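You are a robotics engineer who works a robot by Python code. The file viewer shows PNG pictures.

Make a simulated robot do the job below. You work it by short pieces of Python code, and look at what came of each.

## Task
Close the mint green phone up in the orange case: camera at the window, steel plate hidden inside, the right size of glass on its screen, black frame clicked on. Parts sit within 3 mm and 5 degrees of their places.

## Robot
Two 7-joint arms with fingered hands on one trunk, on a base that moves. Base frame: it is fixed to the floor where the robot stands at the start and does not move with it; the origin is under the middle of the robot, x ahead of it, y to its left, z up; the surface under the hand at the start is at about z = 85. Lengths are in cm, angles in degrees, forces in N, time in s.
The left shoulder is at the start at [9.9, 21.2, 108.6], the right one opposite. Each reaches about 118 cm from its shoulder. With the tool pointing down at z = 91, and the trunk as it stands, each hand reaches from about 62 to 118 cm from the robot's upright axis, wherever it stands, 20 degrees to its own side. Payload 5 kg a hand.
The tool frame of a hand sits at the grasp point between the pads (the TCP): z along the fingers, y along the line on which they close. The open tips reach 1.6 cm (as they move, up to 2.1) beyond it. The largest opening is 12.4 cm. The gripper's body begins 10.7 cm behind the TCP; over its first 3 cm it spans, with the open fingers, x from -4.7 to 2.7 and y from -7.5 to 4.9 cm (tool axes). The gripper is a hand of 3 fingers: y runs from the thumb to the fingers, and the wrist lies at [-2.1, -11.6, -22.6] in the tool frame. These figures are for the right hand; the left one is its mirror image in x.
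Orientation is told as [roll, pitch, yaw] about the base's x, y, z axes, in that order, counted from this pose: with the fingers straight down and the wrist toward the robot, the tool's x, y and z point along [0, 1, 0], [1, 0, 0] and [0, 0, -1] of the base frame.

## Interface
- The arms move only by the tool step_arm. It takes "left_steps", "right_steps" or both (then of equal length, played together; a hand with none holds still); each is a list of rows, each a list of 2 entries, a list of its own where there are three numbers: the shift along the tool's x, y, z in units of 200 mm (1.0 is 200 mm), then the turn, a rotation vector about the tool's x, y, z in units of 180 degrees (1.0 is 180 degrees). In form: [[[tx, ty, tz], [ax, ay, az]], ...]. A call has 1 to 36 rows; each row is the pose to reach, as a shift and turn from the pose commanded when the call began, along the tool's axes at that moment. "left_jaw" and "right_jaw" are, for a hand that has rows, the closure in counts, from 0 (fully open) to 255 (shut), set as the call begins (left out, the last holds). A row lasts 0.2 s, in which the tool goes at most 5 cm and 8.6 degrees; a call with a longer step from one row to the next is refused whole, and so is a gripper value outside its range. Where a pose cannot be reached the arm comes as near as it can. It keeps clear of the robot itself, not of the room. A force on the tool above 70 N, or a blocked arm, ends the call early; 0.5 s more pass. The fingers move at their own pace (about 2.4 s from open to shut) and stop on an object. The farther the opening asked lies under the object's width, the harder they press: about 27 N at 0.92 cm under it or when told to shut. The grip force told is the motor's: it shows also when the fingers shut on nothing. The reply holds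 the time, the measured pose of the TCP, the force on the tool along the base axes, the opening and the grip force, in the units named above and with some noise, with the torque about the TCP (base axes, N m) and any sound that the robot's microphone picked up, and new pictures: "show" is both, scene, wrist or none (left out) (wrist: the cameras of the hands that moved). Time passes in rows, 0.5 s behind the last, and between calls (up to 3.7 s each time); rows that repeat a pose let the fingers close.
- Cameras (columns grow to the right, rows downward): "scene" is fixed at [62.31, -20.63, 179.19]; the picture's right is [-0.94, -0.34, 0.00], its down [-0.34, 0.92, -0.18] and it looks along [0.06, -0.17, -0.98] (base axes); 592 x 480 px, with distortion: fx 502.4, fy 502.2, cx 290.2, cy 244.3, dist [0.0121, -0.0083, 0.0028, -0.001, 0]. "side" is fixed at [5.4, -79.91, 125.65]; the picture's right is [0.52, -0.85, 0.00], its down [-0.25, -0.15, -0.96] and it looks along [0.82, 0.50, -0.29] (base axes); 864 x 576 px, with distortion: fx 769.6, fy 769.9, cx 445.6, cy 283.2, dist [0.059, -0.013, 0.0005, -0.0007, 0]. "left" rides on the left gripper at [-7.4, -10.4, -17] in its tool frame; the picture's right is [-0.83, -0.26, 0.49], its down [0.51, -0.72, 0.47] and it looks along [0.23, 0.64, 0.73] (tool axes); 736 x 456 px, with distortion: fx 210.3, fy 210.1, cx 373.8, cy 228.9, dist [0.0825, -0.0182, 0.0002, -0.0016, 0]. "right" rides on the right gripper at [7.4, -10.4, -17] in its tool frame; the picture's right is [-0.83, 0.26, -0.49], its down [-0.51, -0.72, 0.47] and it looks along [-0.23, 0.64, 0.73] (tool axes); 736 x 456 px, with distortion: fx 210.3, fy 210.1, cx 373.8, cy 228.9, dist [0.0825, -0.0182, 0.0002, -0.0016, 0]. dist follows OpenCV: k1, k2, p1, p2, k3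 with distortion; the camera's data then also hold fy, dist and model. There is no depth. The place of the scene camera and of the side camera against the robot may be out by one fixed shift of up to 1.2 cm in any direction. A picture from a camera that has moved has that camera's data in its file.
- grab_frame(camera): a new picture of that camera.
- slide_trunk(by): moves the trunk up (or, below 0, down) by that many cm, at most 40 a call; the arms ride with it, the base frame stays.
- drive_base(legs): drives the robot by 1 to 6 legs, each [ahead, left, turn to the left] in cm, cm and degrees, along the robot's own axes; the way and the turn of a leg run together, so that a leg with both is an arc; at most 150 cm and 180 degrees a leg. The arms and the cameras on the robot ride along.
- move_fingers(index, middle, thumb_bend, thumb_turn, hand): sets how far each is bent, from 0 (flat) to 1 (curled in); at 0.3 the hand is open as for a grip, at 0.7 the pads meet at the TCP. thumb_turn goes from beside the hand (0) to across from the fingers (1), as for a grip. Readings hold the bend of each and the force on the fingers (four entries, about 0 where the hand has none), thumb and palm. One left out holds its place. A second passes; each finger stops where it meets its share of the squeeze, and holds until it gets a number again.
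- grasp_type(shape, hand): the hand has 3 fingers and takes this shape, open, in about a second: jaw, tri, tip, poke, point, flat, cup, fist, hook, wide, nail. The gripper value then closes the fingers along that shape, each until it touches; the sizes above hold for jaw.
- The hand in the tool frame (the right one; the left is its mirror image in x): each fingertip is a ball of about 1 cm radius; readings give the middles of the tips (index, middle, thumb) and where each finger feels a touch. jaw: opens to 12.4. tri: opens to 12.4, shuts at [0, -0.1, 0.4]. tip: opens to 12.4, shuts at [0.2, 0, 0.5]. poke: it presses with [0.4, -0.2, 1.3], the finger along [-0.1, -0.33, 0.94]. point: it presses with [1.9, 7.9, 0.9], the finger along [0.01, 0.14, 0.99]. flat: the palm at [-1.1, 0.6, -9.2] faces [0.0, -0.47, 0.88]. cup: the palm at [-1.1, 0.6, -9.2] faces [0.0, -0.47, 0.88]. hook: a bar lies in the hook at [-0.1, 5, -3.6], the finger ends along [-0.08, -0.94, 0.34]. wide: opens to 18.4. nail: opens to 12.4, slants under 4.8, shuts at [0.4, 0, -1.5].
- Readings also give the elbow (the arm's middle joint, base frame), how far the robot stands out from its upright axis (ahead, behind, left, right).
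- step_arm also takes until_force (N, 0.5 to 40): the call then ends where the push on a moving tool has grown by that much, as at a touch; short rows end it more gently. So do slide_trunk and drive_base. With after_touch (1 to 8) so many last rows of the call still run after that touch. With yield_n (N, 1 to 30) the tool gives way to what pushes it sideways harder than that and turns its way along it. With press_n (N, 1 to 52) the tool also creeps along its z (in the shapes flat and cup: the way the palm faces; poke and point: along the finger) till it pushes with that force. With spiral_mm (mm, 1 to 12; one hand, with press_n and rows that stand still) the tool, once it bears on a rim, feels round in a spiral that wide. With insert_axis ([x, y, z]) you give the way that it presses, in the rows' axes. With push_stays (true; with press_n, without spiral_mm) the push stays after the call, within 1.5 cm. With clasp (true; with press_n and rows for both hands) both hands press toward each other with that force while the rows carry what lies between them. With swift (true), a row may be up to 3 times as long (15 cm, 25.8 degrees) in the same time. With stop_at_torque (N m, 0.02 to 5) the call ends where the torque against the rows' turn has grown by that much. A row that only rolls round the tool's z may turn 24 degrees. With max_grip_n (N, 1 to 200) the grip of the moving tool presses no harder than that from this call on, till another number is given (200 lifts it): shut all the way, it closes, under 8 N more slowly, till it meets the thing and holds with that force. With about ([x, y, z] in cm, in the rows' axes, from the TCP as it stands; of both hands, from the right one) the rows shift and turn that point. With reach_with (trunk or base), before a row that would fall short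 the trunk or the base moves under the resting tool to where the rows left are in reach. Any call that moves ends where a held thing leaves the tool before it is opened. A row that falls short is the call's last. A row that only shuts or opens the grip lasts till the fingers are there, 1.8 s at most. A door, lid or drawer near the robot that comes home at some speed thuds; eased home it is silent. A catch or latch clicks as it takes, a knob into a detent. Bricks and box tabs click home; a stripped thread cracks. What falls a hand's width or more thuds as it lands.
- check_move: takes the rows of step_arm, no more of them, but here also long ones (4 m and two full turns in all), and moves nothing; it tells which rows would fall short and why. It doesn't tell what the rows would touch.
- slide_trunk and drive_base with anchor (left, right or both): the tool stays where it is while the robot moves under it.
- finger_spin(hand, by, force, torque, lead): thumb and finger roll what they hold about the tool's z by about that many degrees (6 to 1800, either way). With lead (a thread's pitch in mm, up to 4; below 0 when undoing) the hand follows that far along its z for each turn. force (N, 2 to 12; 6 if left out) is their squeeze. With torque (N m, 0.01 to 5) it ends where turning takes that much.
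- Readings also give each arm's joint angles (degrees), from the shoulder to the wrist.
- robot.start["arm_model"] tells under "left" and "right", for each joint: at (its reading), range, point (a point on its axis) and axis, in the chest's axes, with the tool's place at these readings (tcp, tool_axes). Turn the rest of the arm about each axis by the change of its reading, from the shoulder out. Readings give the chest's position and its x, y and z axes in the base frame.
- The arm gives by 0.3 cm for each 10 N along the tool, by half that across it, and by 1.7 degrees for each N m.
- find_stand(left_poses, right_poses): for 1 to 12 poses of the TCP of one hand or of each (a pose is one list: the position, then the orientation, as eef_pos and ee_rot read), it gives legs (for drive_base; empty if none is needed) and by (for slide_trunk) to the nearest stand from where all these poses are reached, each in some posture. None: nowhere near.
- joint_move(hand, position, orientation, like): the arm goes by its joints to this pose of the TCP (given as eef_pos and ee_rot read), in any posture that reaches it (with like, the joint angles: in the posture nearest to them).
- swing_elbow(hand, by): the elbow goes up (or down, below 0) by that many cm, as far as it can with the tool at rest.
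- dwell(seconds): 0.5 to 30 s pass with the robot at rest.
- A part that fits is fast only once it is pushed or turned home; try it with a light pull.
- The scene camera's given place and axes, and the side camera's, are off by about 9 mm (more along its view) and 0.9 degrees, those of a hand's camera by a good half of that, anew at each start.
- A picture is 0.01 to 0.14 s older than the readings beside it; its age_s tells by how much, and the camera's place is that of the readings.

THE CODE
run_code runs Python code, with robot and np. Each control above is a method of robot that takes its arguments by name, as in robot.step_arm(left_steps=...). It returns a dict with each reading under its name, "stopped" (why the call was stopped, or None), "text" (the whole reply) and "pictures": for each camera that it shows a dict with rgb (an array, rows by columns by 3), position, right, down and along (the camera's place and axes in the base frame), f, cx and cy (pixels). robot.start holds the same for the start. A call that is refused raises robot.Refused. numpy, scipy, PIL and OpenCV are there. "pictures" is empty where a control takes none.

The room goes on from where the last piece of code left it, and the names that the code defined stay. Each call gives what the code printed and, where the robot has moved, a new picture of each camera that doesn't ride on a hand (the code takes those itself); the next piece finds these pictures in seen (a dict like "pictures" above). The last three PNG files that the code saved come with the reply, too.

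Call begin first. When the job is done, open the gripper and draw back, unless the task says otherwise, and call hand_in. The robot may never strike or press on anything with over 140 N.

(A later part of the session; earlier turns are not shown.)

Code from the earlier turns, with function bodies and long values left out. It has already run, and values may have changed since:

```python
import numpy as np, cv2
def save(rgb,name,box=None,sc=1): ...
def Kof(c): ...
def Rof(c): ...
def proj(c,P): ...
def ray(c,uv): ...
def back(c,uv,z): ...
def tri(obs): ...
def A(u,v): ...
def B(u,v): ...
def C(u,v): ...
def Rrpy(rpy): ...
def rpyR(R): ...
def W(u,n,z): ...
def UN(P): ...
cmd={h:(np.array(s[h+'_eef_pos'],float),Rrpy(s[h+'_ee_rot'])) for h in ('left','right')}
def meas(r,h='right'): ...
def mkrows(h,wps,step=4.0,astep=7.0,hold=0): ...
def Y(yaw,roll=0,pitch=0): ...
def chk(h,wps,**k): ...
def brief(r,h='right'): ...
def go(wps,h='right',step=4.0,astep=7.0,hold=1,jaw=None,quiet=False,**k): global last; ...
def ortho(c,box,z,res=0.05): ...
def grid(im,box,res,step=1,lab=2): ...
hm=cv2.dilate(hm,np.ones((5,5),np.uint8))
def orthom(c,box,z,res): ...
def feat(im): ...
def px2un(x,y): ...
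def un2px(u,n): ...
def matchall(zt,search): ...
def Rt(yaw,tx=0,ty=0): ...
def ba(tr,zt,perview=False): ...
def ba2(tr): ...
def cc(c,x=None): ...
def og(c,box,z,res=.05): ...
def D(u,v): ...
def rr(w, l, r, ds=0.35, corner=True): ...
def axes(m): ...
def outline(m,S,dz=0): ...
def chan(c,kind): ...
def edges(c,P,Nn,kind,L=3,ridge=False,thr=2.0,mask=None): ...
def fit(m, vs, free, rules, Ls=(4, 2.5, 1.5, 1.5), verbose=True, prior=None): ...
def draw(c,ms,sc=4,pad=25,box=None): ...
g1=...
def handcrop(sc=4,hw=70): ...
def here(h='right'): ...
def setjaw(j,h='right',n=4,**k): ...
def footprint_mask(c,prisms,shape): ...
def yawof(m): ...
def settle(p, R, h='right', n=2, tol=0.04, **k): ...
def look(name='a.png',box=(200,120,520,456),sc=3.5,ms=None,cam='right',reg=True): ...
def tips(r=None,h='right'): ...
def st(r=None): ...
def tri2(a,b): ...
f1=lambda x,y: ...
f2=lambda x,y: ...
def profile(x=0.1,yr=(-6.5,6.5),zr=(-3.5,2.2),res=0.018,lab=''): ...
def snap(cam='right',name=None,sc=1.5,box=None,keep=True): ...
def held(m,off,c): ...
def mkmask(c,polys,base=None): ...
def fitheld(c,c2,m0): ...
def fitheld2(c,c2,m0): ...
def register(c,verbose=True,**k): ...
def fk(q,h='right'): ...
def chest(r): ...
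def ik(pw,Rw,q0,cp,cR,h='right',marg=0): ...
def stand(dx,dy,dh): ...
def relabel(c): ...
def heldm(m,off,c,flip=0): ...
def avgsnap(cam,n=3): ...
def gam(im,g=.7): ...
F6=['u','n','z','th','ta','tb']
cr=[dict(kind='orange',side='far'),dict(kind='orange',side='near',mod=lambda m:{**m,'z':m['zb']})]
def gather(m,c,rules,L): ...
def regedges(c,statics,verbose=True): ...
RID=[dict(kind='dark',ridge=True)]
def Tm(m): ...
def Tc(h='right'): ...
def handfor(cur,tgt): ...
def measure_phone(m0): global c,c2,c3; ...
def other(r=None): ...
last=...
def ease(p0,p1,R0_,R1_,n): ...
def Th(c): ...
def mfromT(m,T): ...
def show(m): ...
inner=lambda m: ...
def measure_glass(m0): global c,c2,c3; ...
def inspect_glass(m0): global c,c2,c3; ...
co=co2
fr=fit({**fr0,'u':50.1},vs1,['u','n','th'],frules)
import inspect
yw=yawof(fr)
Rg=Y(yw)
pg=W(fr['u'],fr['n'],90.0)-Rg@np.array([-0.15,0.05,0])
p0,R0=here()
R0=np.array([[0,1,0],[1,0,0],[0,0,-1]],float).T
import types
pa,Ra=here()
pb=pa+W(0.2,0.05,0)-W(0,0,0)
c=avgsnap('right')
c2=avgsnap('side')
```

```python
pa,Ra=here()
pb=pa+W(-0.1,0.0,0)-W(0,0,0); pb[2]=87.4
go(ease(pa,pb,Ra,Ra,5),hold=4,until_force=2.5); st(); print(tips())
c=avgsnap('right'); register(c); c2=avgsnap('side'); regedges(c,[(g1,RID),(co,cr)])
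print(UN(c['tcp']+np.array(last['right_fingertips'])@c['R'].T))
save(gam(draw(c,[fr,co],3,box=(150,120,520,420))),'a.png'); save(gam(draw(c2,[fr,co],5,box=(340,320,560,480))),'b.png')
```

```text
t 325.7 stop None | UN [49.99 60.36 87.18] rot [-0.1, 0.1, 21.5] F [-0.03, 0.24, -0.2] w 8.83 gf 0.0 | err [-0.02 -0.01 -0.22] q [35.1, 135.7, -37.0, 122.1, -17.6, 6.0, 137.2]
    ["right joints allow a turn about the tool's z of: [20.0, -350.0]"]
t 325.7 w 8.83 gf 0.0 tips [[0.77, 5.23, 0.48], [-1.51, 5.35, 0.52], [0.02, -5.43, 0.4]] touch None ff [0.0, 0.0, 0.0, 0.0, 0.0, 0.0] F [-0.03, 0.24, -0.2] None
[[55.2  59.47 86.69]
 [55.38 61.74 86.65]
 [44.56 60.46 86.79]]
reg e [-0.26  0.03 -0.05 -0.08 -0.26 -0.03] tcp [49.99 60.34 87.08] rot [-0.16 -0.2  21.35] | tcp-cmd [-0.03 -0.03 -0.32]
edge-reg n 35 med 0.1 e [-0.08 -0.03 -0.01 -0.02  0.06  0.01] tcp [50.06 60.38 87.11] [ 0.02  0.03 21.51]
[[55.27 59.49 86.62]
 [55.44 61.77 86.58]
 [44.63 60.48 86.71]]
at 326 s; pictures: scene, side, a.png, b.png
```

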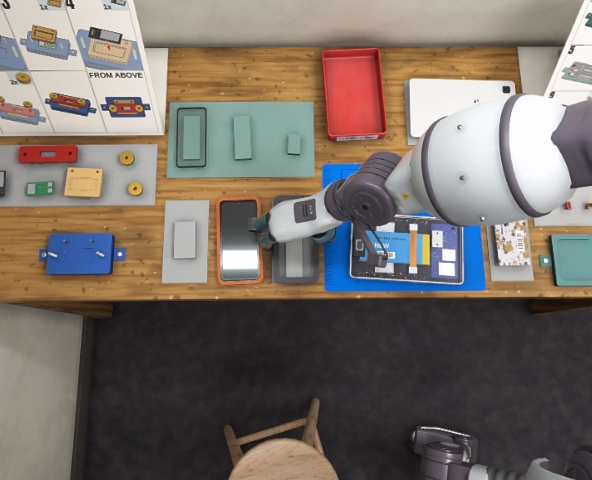

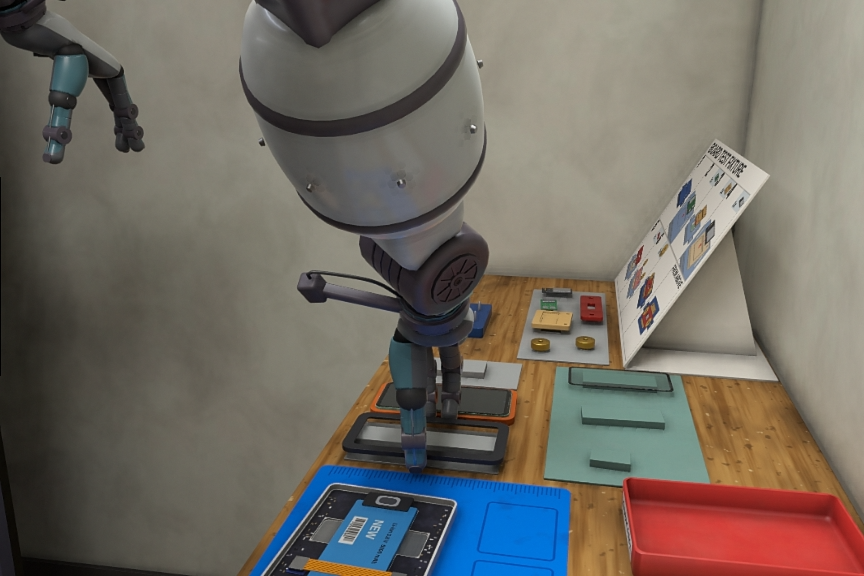

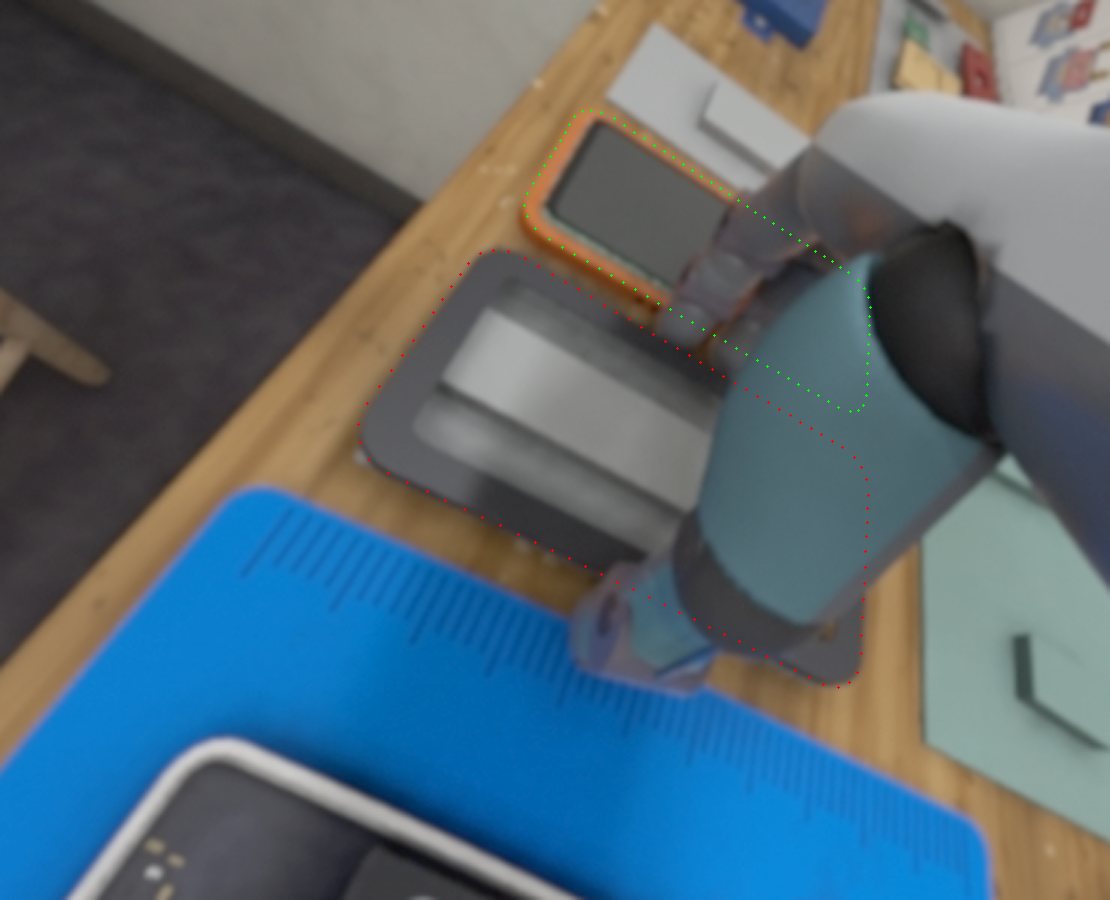

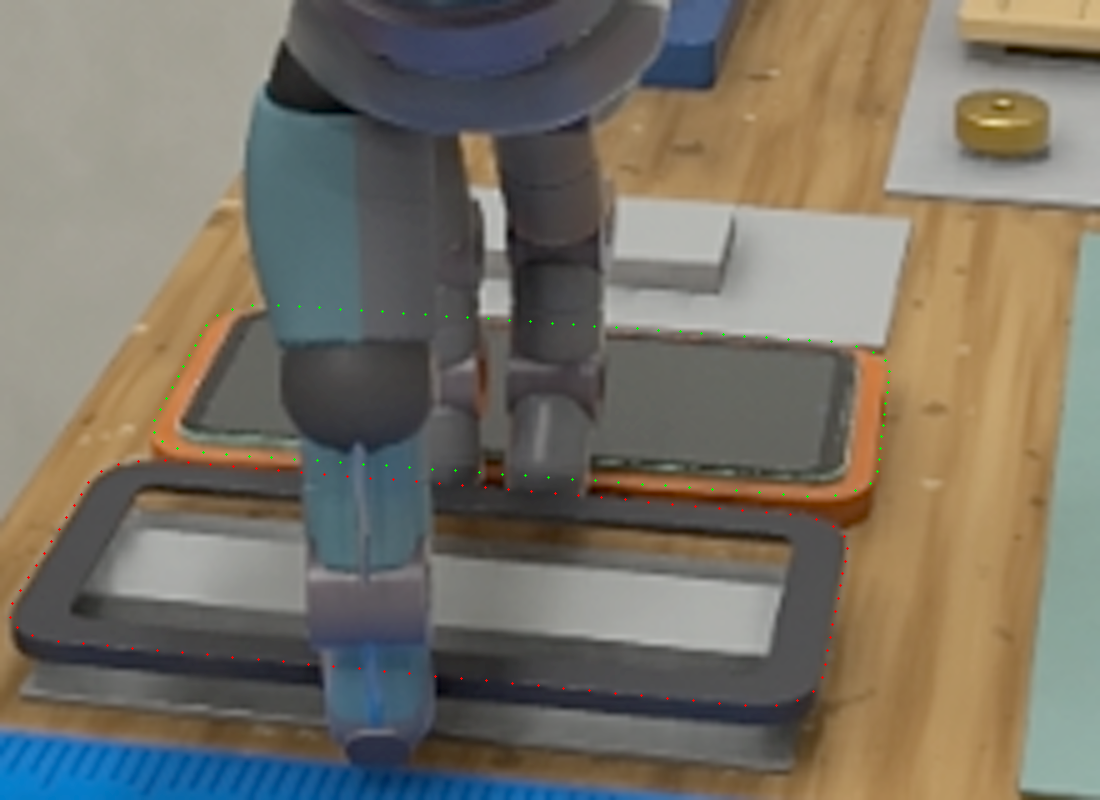

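```python
pa,Ra=here()
pb=pa.copy(); pb[2]-=0.16
go(ease(pa,pb,Ra,Ra,2),hold=4,until_force=2.5); st(); print(tips())
setjaw(100,n=10,max_grip_n=7); st(); print(tips())
c=avgsnap('right'); register(c); c2=avgsnap('side'); regedges(c,[(g1,RID),(co,cr)])
print(UN(c['tcp']+np.array(last['right_fingertips'])@c['R'].T))
save(gam(draw(c,[fr,co],3,box=(150,120,520,420))),'a.png'); save(gam(draw(c2,[fr,co],5,box=(340,320,560,480))),'b.png')
```

```text
t 327.1 stop None | UN [49.98 60.31 87.04] rot [-0.1, 0.1, 21.5] F [-0.11, -0.11, 0.1] w 8.83 gf 0.1 | err [-0.04 -0.06 -0.2 ] q [35.0, 135.7, -37.0, 122.1, -17.6, 5.9, 137.2]
    ["right joints allow a turn about the tool's z of: [20.0, -350.0]"]
t 327.1 w 8.83 gf 0.1 tips [[0.77, 5.23, 0.48], [-1.51, 5.35, 0.52], [0.02, -5.43, 0.4]] touch None ff [0.0, 0.0, 0.0, 0.1, 0.0, 0.0] F [-0.11, -0.11, 0.1] None
[[55.19 59.42 86.55]
 [55.36 61.7  86.51]
 [44.55 60.41 86.65]]
100 w 7.93 gf 7.4 [[0.79, 4.9, 0.49], [-1.47, 4.88, 0.58], [0.04, -5.09, 0.38]] [0.45, 0.44, 0.44, 0.99] [4.0, 2.4, 0.0, 0.0, 6.4, 0.0] None
t 329.7 w 7.93 gf 7.4 tips [[0.79, 4.9, 0.49], [-1.47, 4.88, 0.58], [0.04, -5.09, 0.38]] touch [[0.77, 4.04, 0.52], [-1.48, 4.16, 0.55], [0.02, -4.32, 0.46]] ff [4.0, 2.4, 0.0, 0.0, 6.4, 0.0] F [0.09, -0.03, -0.18] None
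[[54.86 59.41 86.54]
 [54.89 61.67 86.45]
 [44.89 60.38 86.67]]
reg e [-0.14  0.05 -0.04 -0.11 -0.35 -0.05] tcp [49.98 60.34 86.98] rot [-0.19 -0.21 21.37] | tcp-cmd [-0.04 -0.02 -0.26]
edge-reg n 35 med 0.11 e [ 0.03 -0.03  0.02 -0.01 -0.02 -0.01] tcp [50.06 60.38 86.99] [-0.01  0.05 21.5 ]
[[54.94 59.48 86.5 ]
 [54.97 61.74 86.41]
 [44.97 60.45 86.62]]
at 330 s; pictures: scene, side, a.png, b.png
```

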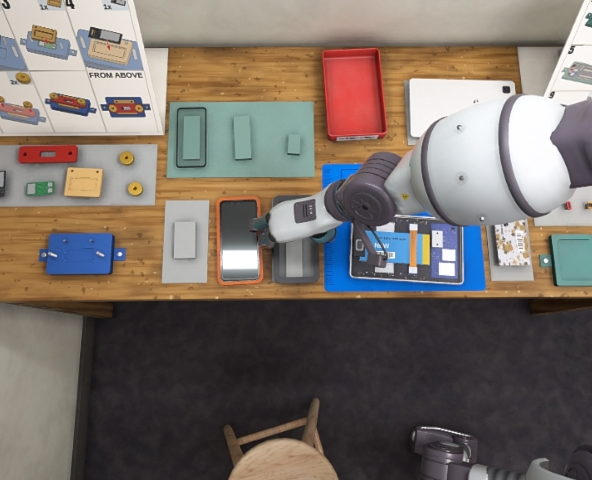

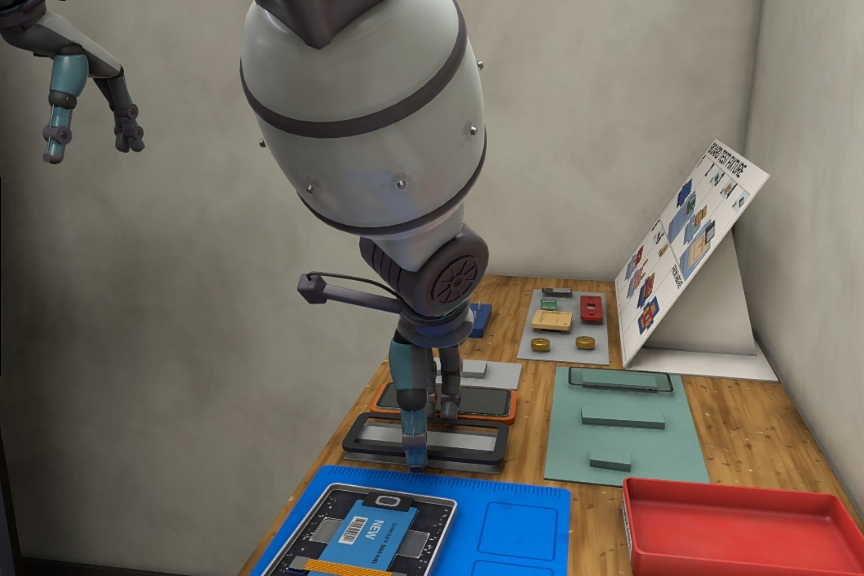

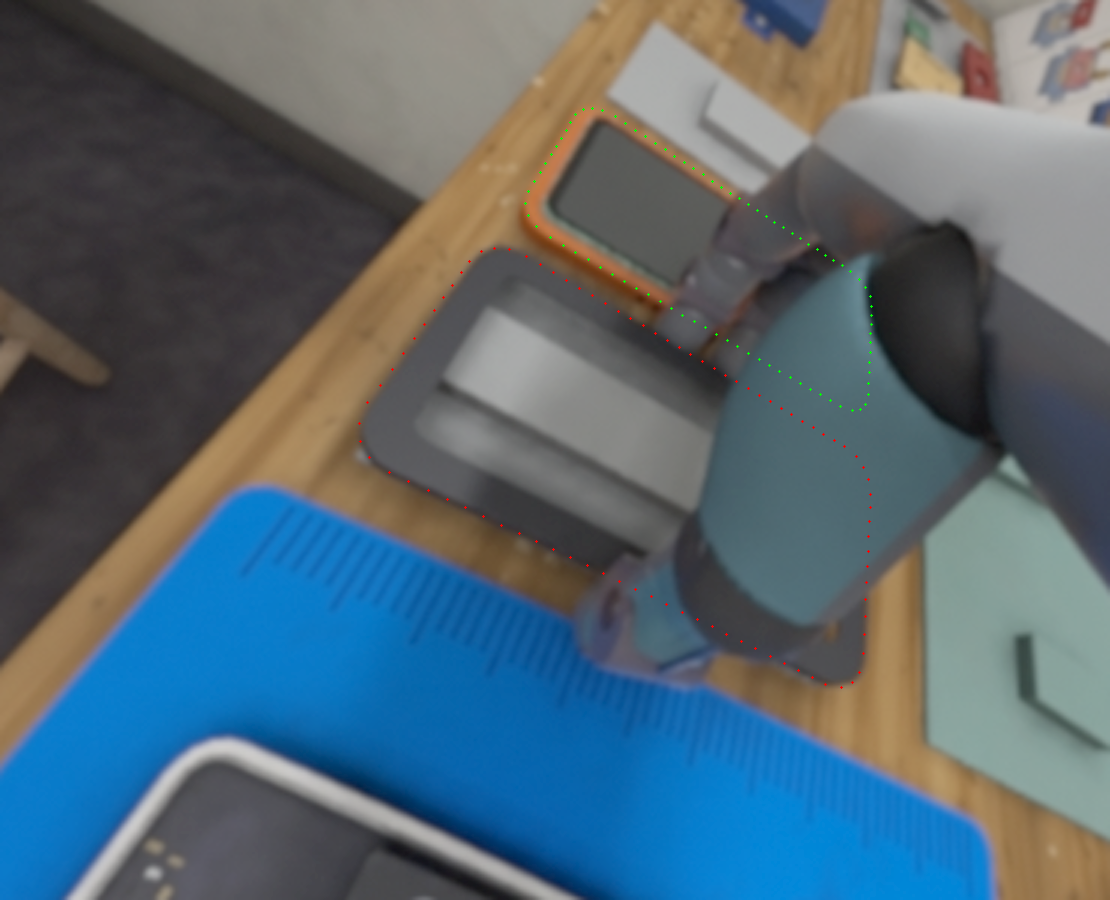

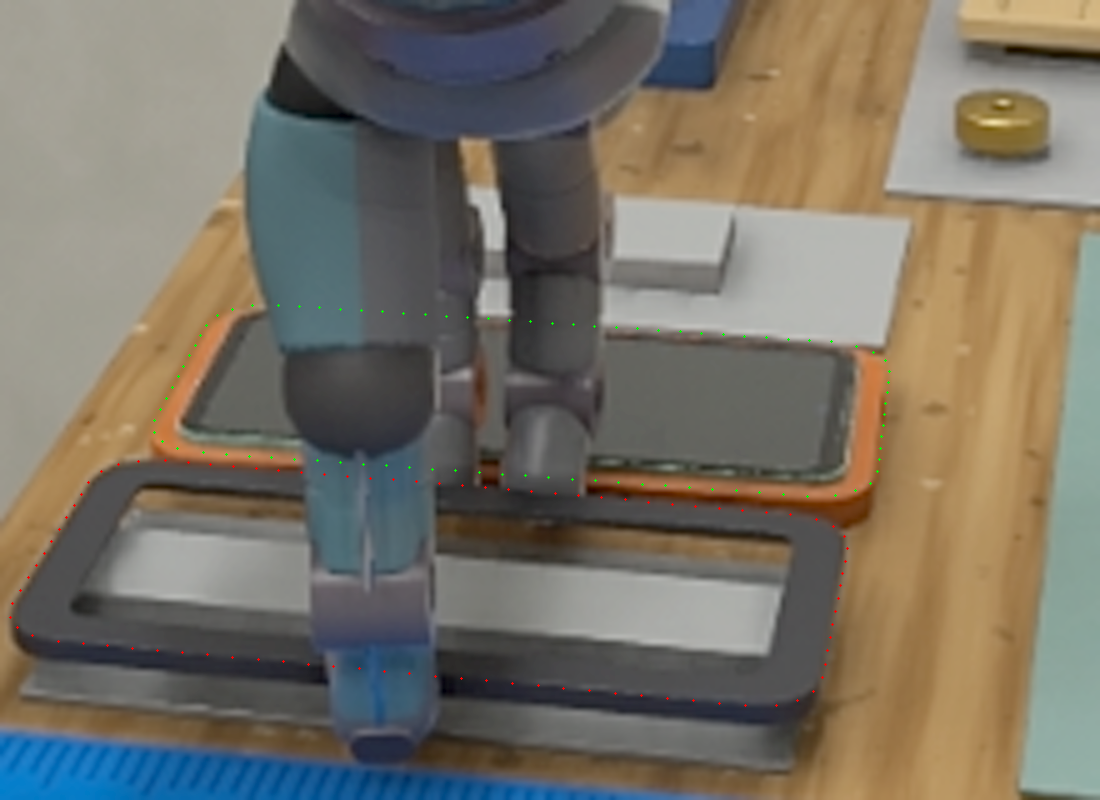

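```python
pa,Ra=here()
pb=pa.copy(); pb[2]+=0.6
go(ease(pa,pb,Ra,Ra,4),hold=4); st(); other()
go(here(),hold=8); st(); other()
c=avgsnap('right'); register(c); c2=avgsnap('side'); regedges(c,[(g1,RID),(co,cr)])
fh={**fr,'z':fr['z']+c['tcp'][2]-86.99,'zb':fr['zb']+c['tcp'][2]-86.99}
save(gam(draw(c,[fh,co],3,box=(150,120,520,420))),'a.png'); save(gam(draw(c2,[fh,co],5,box=(340,320,560,480))),'b.png'); st()
```

```text
t 331.4 stop None | UN [50.   60.31 87.65] rot [-0.1, 0.1, 21.5] F [0.13, 0.13, -0.05] w 7.9 gf 7.1 | err [-0.02 -0.05 -0.19] q [35.3, 136.2, -36.8, 122.1, -17.2, 6.4, 137.3]
    ["right joints allow a turn about the tool's z of: [20.0, -350.0]"]
t 331.4 w 7.9 gf 7.1 tips [[0.79, 4.9, 0.49], [-1.47, 4.88, 0.58], [0.04, -5.09, 0.38]] touch [[0.78, 4.1, 0.48], [-1.56, 4.13, 0.54], [-0.05, -4.31, 0.41]] ff [4.5, 2.2, 0.0, 0.1, 6.9, 0.0] F [0.13, 0.13, -0.05] None
[]
t 333.3 stop None | UN [50.   60.31 87.64] rot [-0.1, 0.1, 21.5] F [0.2, 0.22, -0.07] w 7.9 gf 7.0 | err [-0.02 -0.05 -0.2 ] q [35.3, 136.2, -36.8, 122.1, -17.2, 6.4, 137.3]
    ["right joints allow a turn about the tool's z of: [20.0, -350.0]"]
t 333.3 w 7.9 gf 7.0 tips [[0.79, 4.9, 0.49], [-1.47, 4.88, 0.58], [0.04, -5.09, 0.38]] touch [[0.81, 4.15, 0.47], [-1.63, 4.02, 0.52], [0.0, -4.26, 0.4]] ff [4.5, 2.3, 0.1, 0.1, 6.9, 0.1] F [0.2, 0.22, -0.07] None
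[]
reg e [-0.14  0.02 -0.05 -0.16 -0.28 -0.11] tcp [50.07 60.25 87.58] rot [-0.12 -0.18 21.35] | tcp-cmd [ 0.05 -0.12 -0.26]
edge-reg n 35 med 0.13 e [ 0.   -0.04 -0.01 -0.03 -0.    0.01] tcp [50.12 60.29 87.58] [-0.04  0.1  21.5 ]
t 333.3 w 7.9 gf 7.0 tips [[0.79, 4.9, 0.49], [-1.47, 4.88, 0.58], [0.04, -5.09, 0.38]] touch [[0.81, 4.15, 0.47], [-1.63, 4.02, 0.52], [0.0, -4.26, 0.4]] ff [4.5, 2.3, 0.1, 0.1, 6.9, 0.1] F [0.2, 0.22, -0.07] None
at 333 s; pictures: scene, side, a.png, b.png
```

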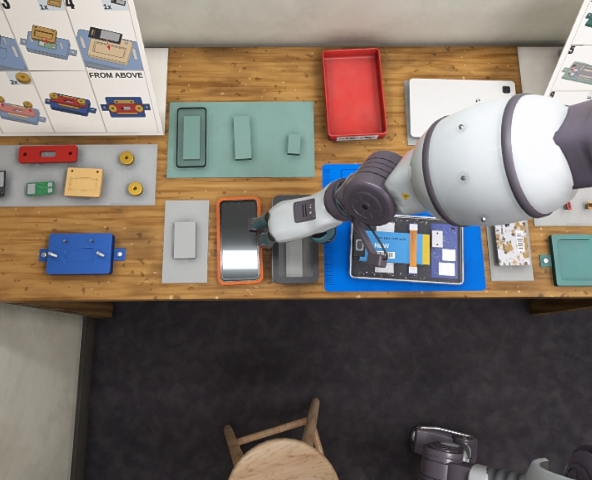

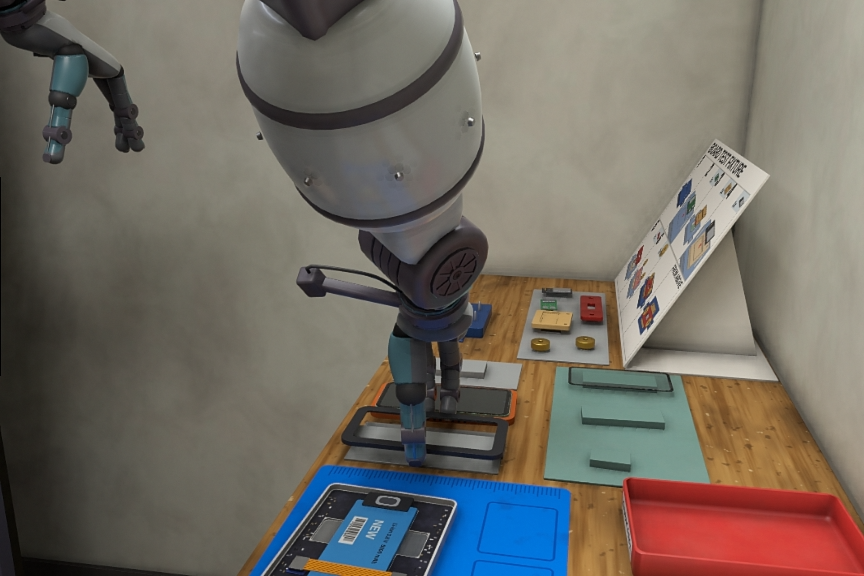

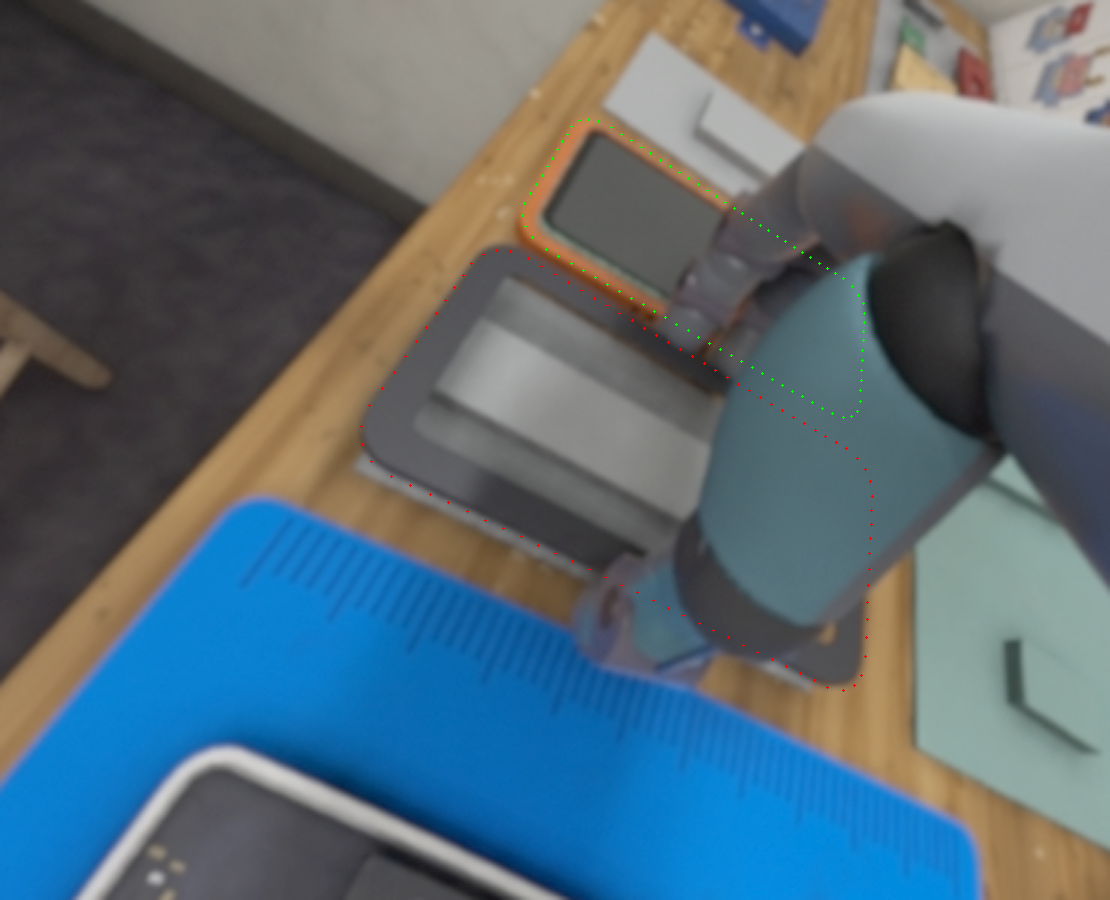

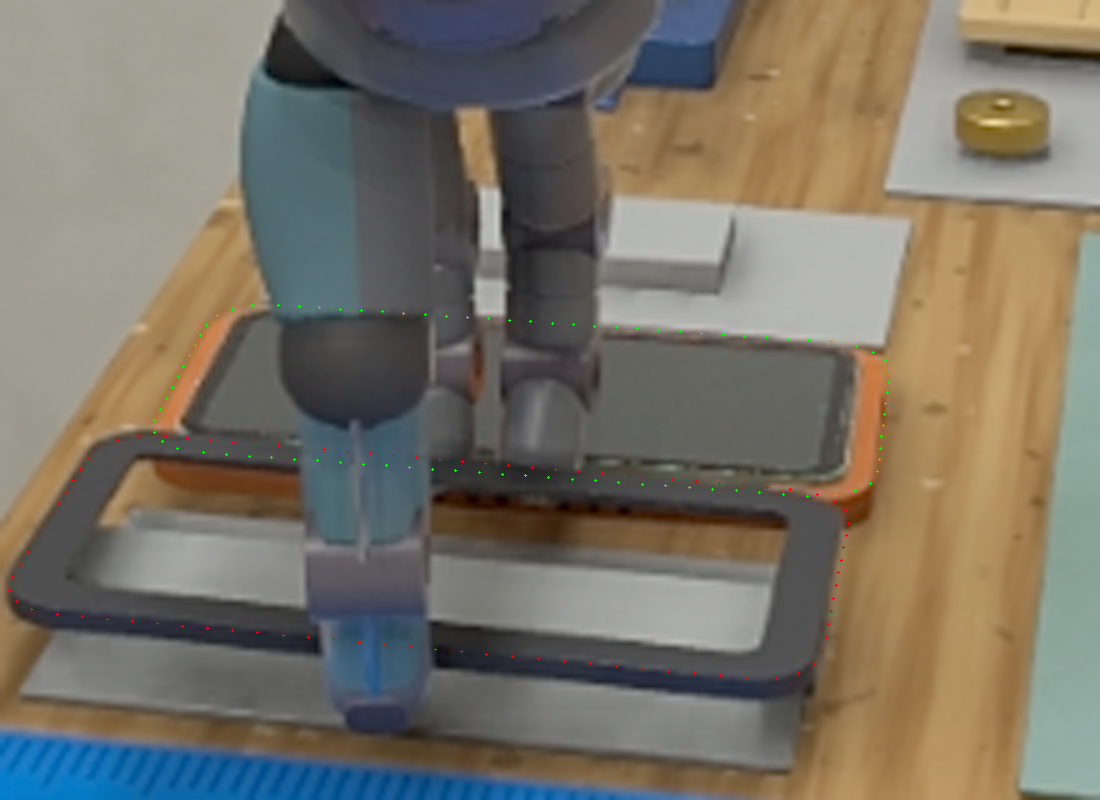

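```python
relabel(c)
fh={**fh,'u':fh['u']+0.08,'n':fh['n']-0.08,'ta':0,'tb':0}
ft={**fh,'u':co['u']-0.02,'n':co['n'],'th':-3.0,'z':88.6}
pt_,Rt2=handfor(fh,ft); pa,Ra=here(); print(UN(pt_),rpyR(Rt2))
up=pa.copy(); up[2]=89.5; ov=pt_.copy(); ov[2]=89.5
print(chk('right',[(up,Ra),(ov,Rt2),(pt_,Rt2)]))
go(ease(pa,up,Ra,Ra,6)+ease(up,ov,Ra,Rt2,16)+ease(ov,pt_,Rt2,Rt2,4),hold=4); st(); other()
c=avgsnap('right'); register(c); c2=avgsnap('side'); c3=avgsnap('scene')
save(gam(draw(c,[ft,co],3,box=(150,120,520,420))),'a.png'); save(gam(draw(c2,[ft,co],6,box=(350,330,540,450))),'b.png'); save(gam(draw(c3,[ft,co],9,box=(200,185,290,300))),'c.png')
```

```text
[60.64 60.24 88.96] [-0.04  0.1  23.14]
every row is in reach
right fingertips at the last pose, as now bent (base frame): [[81.8, -33.0, 88.5], [82.7, -35.2, 88.5], [72.9, -37.7, 88.6]]
t 339.4 stop None | UN [60.46 60.19 88.95] rot [0.0, 0.0, 23.0] F [-0.16, -0.17, -0.15] w 7.9 gf 6.6 | err [-0.19 -0.06 -0.01] q [21.7, 136.8, -22.1, 110.8, -14.6, 10.6, 140.9]
    ["right joints allow a turn about the tool's z of: [10.0, -360.0]"]
t 339.4 w 7.9 gf 6.6 tips [[0.79, 4.9, 0.49], [-1.47, 4.88, 0.58], [0.04, -5.09, 0.38]] touch [[0.77, 4.12, 0.49], [-1.47, 4.08, 0.47], [0.06, -4.32, 0.38]] ff [4.5, 2.2, 0.0, 0.1, 7.0, 0.1] F [-0.16, -0.17, -0.15] None
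[]
reg e [ 0.04 -0.07 -0.05 -0.08 -0.02 -0.14] tcp [60.6  60.38 89.02] rot [ 0.15  0.04 23.01] | tcp-cmd [-0.05  0.14  0.06]
at 339 s; pictures: scene, side, a.png, b.png, c.png
```

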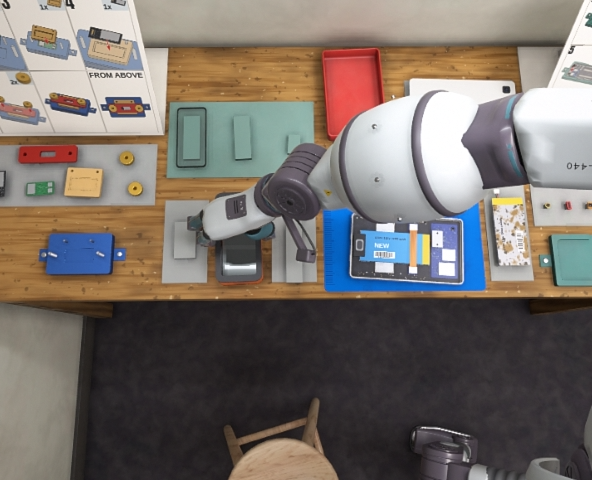

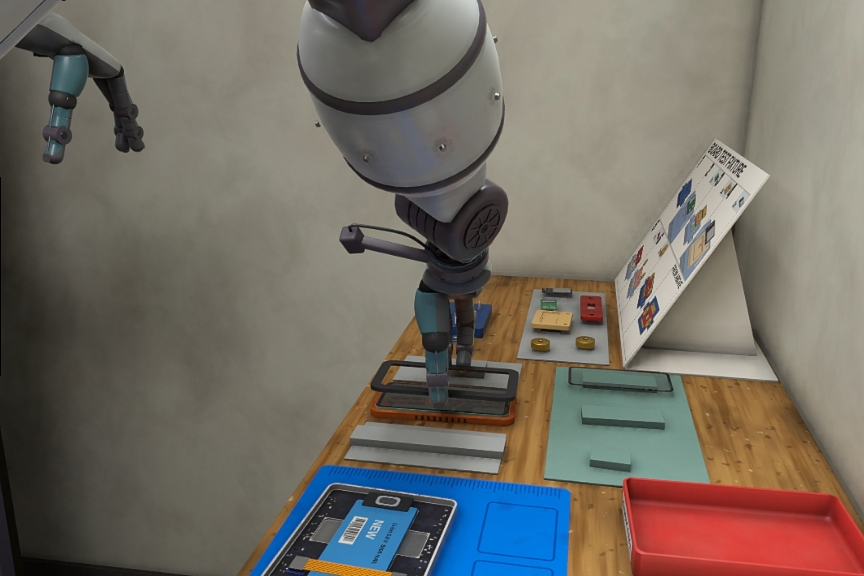

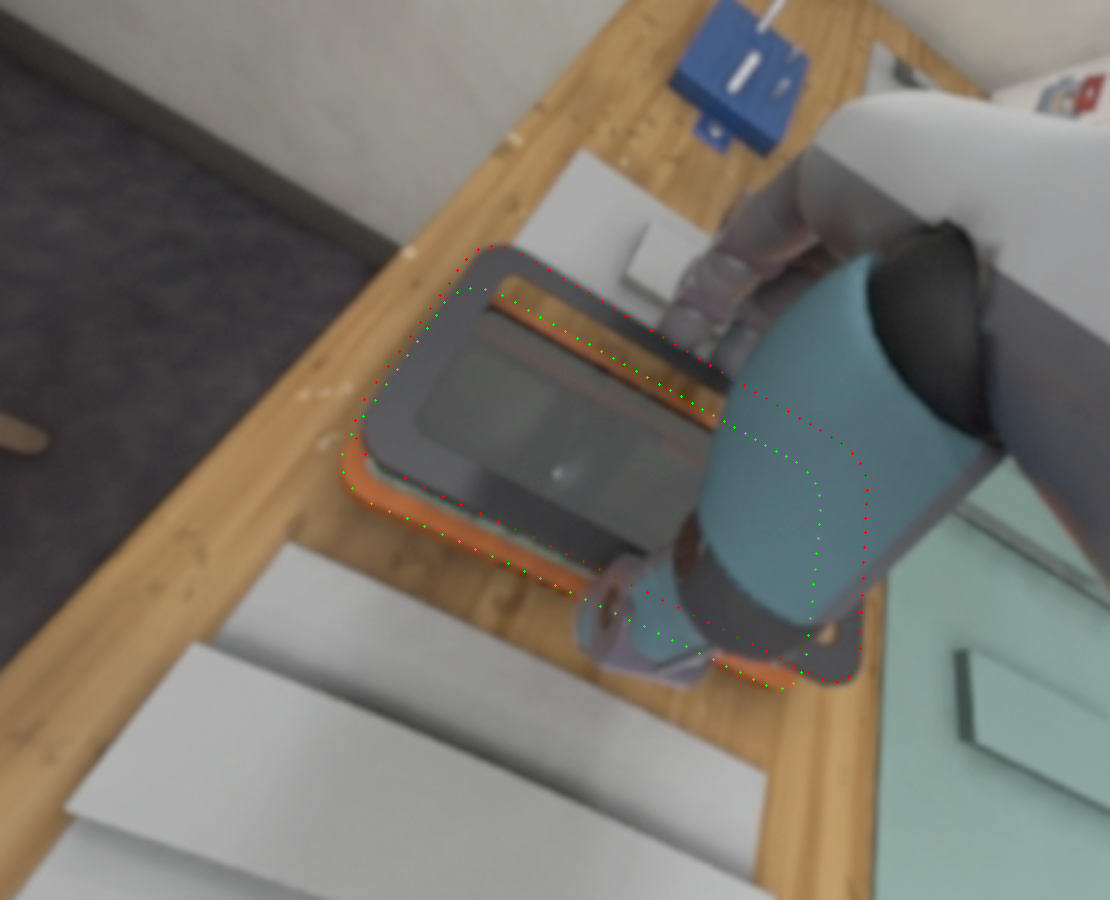

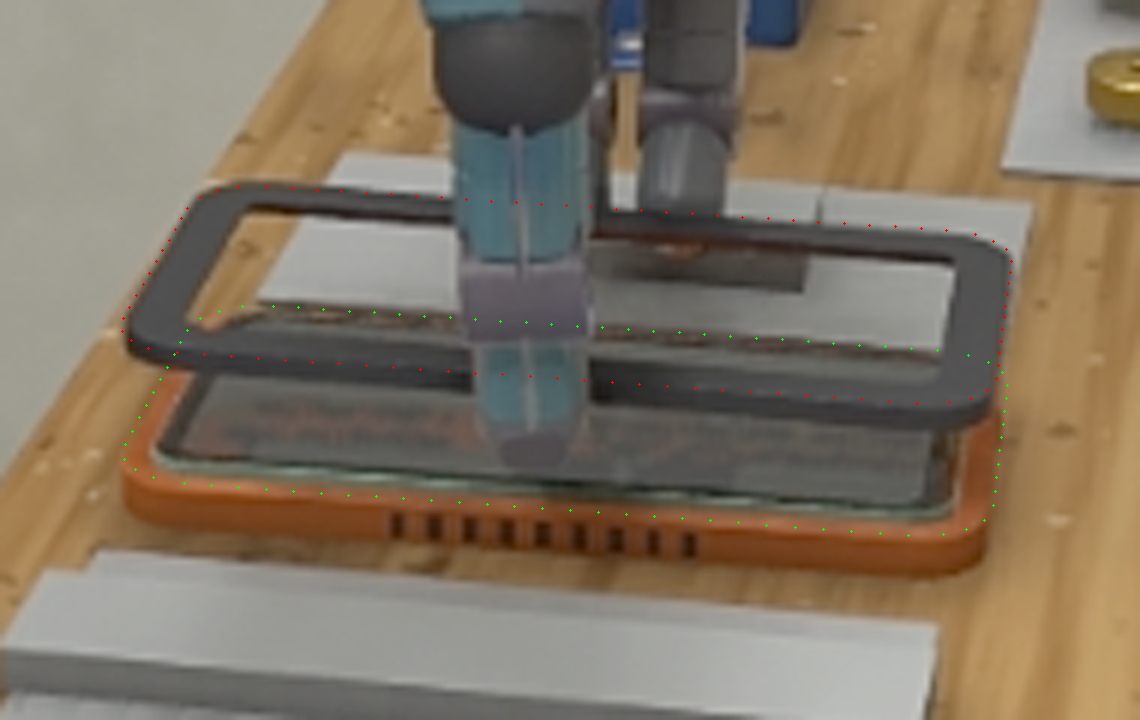

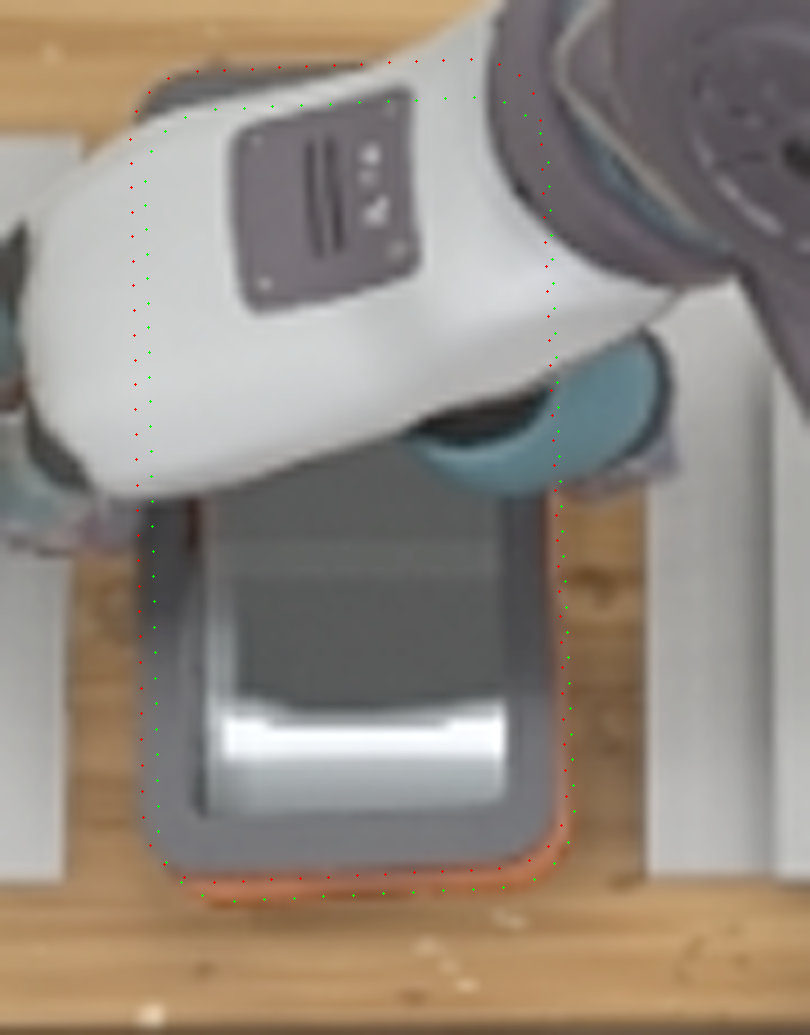

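```python
def cp(pts,x0,y0,s): return [(x0+x/s,y0+y/s) for x,y in pts]
hp2=cp([(650,330),(700,240),(860,90),(1110,90),(1110,440),(1000,460),(850,620),(790,670),(720,665),(700,700),(580,690),(560,600),(610,550),(660,540),(700,500),(715,400)],150,120,3)
sp2=cp([(430,0),(750,0),(740,225),(600,225),(600,480),(455,480)],350,330,6)
cp2=cp([(0,200),(140,105),(380,55),(480,0),(810,0),(810,520),(540,520),(400,470),(140,560),(0,570)],200,185,9)
def measure_frame(m0,dz=0):
    mkmask(c,[hp2],hm); mkmask(c2,[[(x,y+dz*(-10.0)) for x,y in sp2]]); mkmask(c3,[cp2])
    m=fit(m0,[c2,c3],F6,frulesH,Ls=(2.5,1.5,1.5),prior={'ta':(0,1.5),'tb':(0,1.5)})
    m2_=fit(m0,[c,c2,c3],F6,frulesH,Ls=(2.5,1.5,1.5),prior={'ta':(0,1.5),'tb':(0,1.5)})
    return m2_
TF=0.36
frulesH=[dict(kind='nred',side='far',thr=3),dict(kind='nred',side='near',thr=3,mod=lambda m:{**m,'z':m['z']-TF})]
fh=measure_frame(ft)
k=fit(co,[c2,c3],['u','n','th'],[cr[1]]+[dict(kind='orange',side='far',cams=['scene'],sel=lambda S,P:S[:,3]<-.5)],Ls=(2,1.5))
save(gam(draw(c,[fh,{**fh,'z':fh['z']-TF},co],3,box=(150,120,520,420))),'a.png'); save(gam(draw(c2,[fh,{**fh,'z':fh['z']-TF},{**co,'z':co['zb']}],6,box=(350,330,540,450))),'b.png'); save(gam(draw(c3,[fh,{**fh,'z':fh['z']-TF},{**co,'z':co['zb']}],9,box=(200,185,290,300))),'c.png')
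```

```text
{'u': 60.678, 'n': 60.361, 'z': 88.52, 'th': -2.493, 'w': 8.406, 'l': 16.816, 'r': 1.383, 'zb': 86.928, 'ta': 0.603, 'tb': 0.912} n 166 med 0.12
{'u': 60.637, 'n': 60.379, 'z': 88.537, 'th': -2.339, 'w': 8.406, 'l': 16.816, 'r': 1.383, 'zb': 86.928, 'ta': 0.532, 'tb': 0.9} n 214 med 0.15
{'u': 60.236, 'n': 60.288, 'z': 85.921, 'zb': 85.172, 'th': -3.613, 'w': 8.488, 'l': 16.858, 'r': 1.503} n 80 med 0.15
at 339 s; pictures: a.png, b.png, c.png
```

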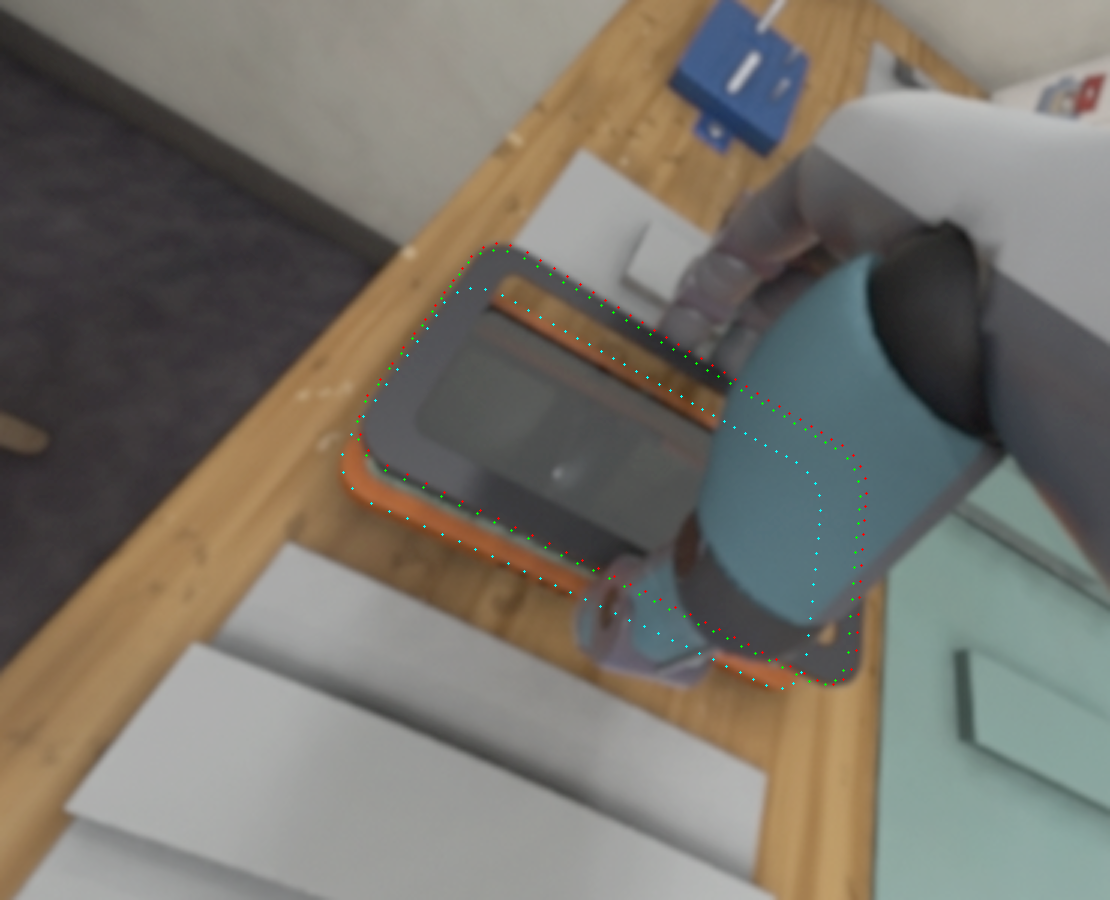

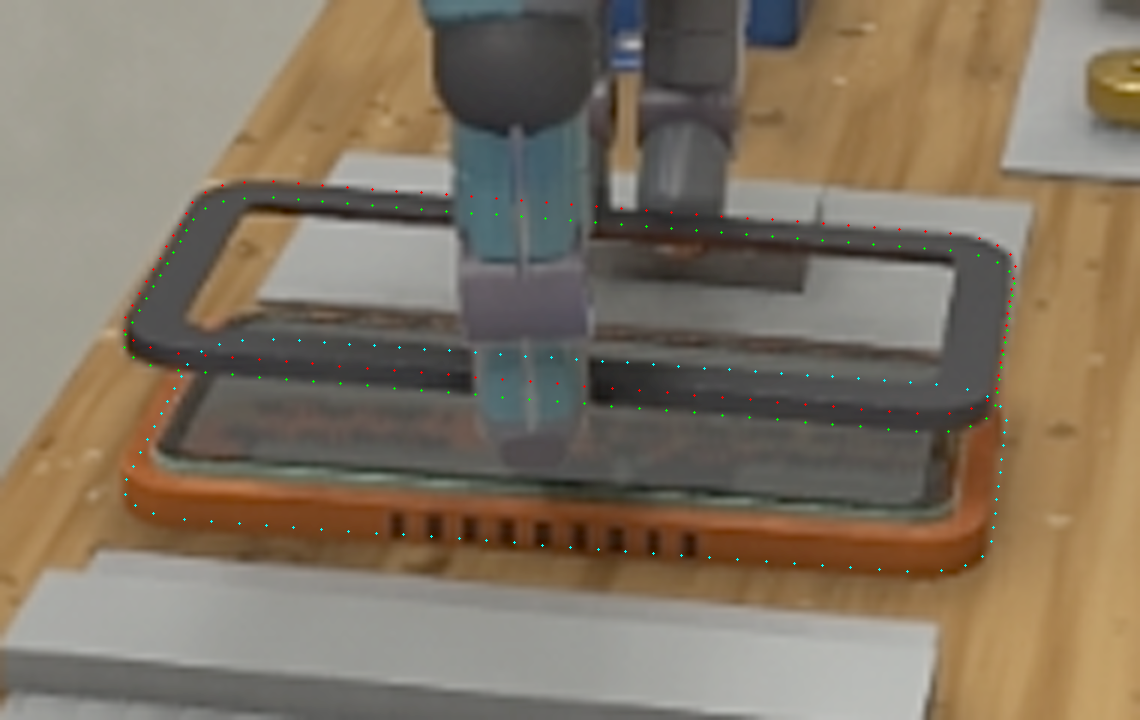

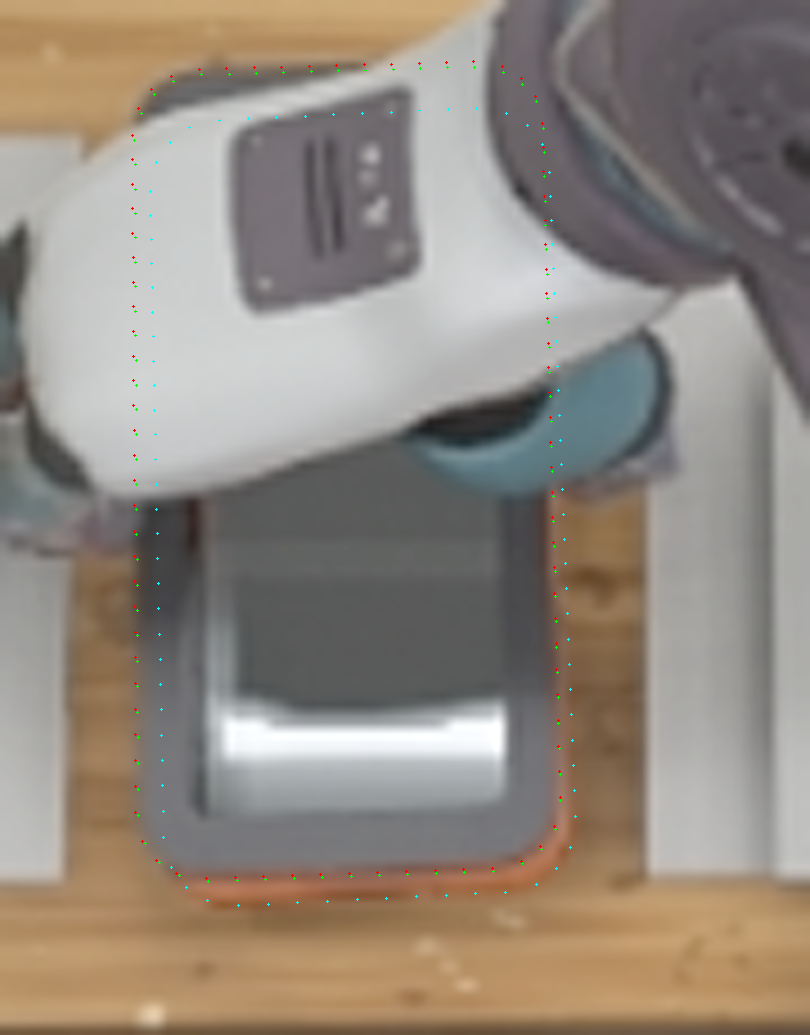

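```python
relabel(c)
ft={**fh,'u':60.57,'n':60.33,'th':-3.0,'z':87.3,'ta':0.1,'tb':0.1}
pt_,Rt2=handfor(fh,ft); pa,Ra=here(); print(UN(pt_),rpyR(Rt2))
go(ease(pa,pt_,Ra,Rt2,7),hold=4,until_force=3); st(); other()
c=avgsnap('right'); register(c); c2=avgsnap('side'); c3=avgsnap('scene')
fh=measure_frame(ft,dz=-1.2)
def pics(fh):
    save(gam(draw(c,[fh,{**fh,'z':fh['z']-TF},co],3,box=(150,120,520,420))),'a.png'); save(gam(draw(c2,[fh,{**fh,'z':fh['z']-TF},{**co,'z':co['zb']}],6,box=(350,330,540,450))),'b.png'); save(gam(draw(c3,[fh,{**co,'z':co['zb']}],9,box=(200,185,290,300))),'c.png')
pics(fh)
```

```text
[60.53 60.33 87.78] [-0.28  0.84 23.67]
t 341.8 stop None | UN [60.46 60.22 87.66] rot [-0.3, 0.6, 23.5] F [0.21, -0.2, -0.16] w 7.89 gf 6.9 | err [-0.07 -0.11 -0.12] q [20.4, 136.4, -21.7, 111.0, -16.8, 9.7, 142.1]
    ["right joints allow a turn about the tool's z of: [10.0, -360.0]"]
t 341.8 w 7.89 gf 6.9 tips [[0.79, 4.9, 0.49], [-1.52, 4.9, 0.37], [0.04, -5.09, 0.38]] touch [[0.78, 4.12, 0.47], [-1.58, 4.08, 0.43], [0.01, -4.25, 0.44]] ff [4.2, 3.0, 0.0, 0.0, 7.1, 0.1] F [0.21, -0.2, -0.16] None
[]
reg e [ 0.06  0.02 -0.05 -0.08 -0.02 -0.04] tcp [60.48 60.29 87.75] rot [-0.34  0.6  23.49] | tcp-cmd [-0.05 -0.04 -0.03]
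{'u': 60.546, 'n': 60.315, 'z': 87.277, 'th': -3.12, 'w': 8.406, 'l': 16.816, 'r': 1.383, 'zb': 86.928, 'ta': -1.252, 'tb': 0.521} n 143 med 0.12
{'u': 60.528, 'n': 60.383, 'z': 87.291, 'th': -3.394, 'w': 8.406, 'l': 16.816, 'r': 1.383, 'zb': 86.928, 'ta': -1.082, 'tb': 0.516} n 191 med 0.18
at 342 s; pictures: scene, side, a.png, b.png, c.png
```

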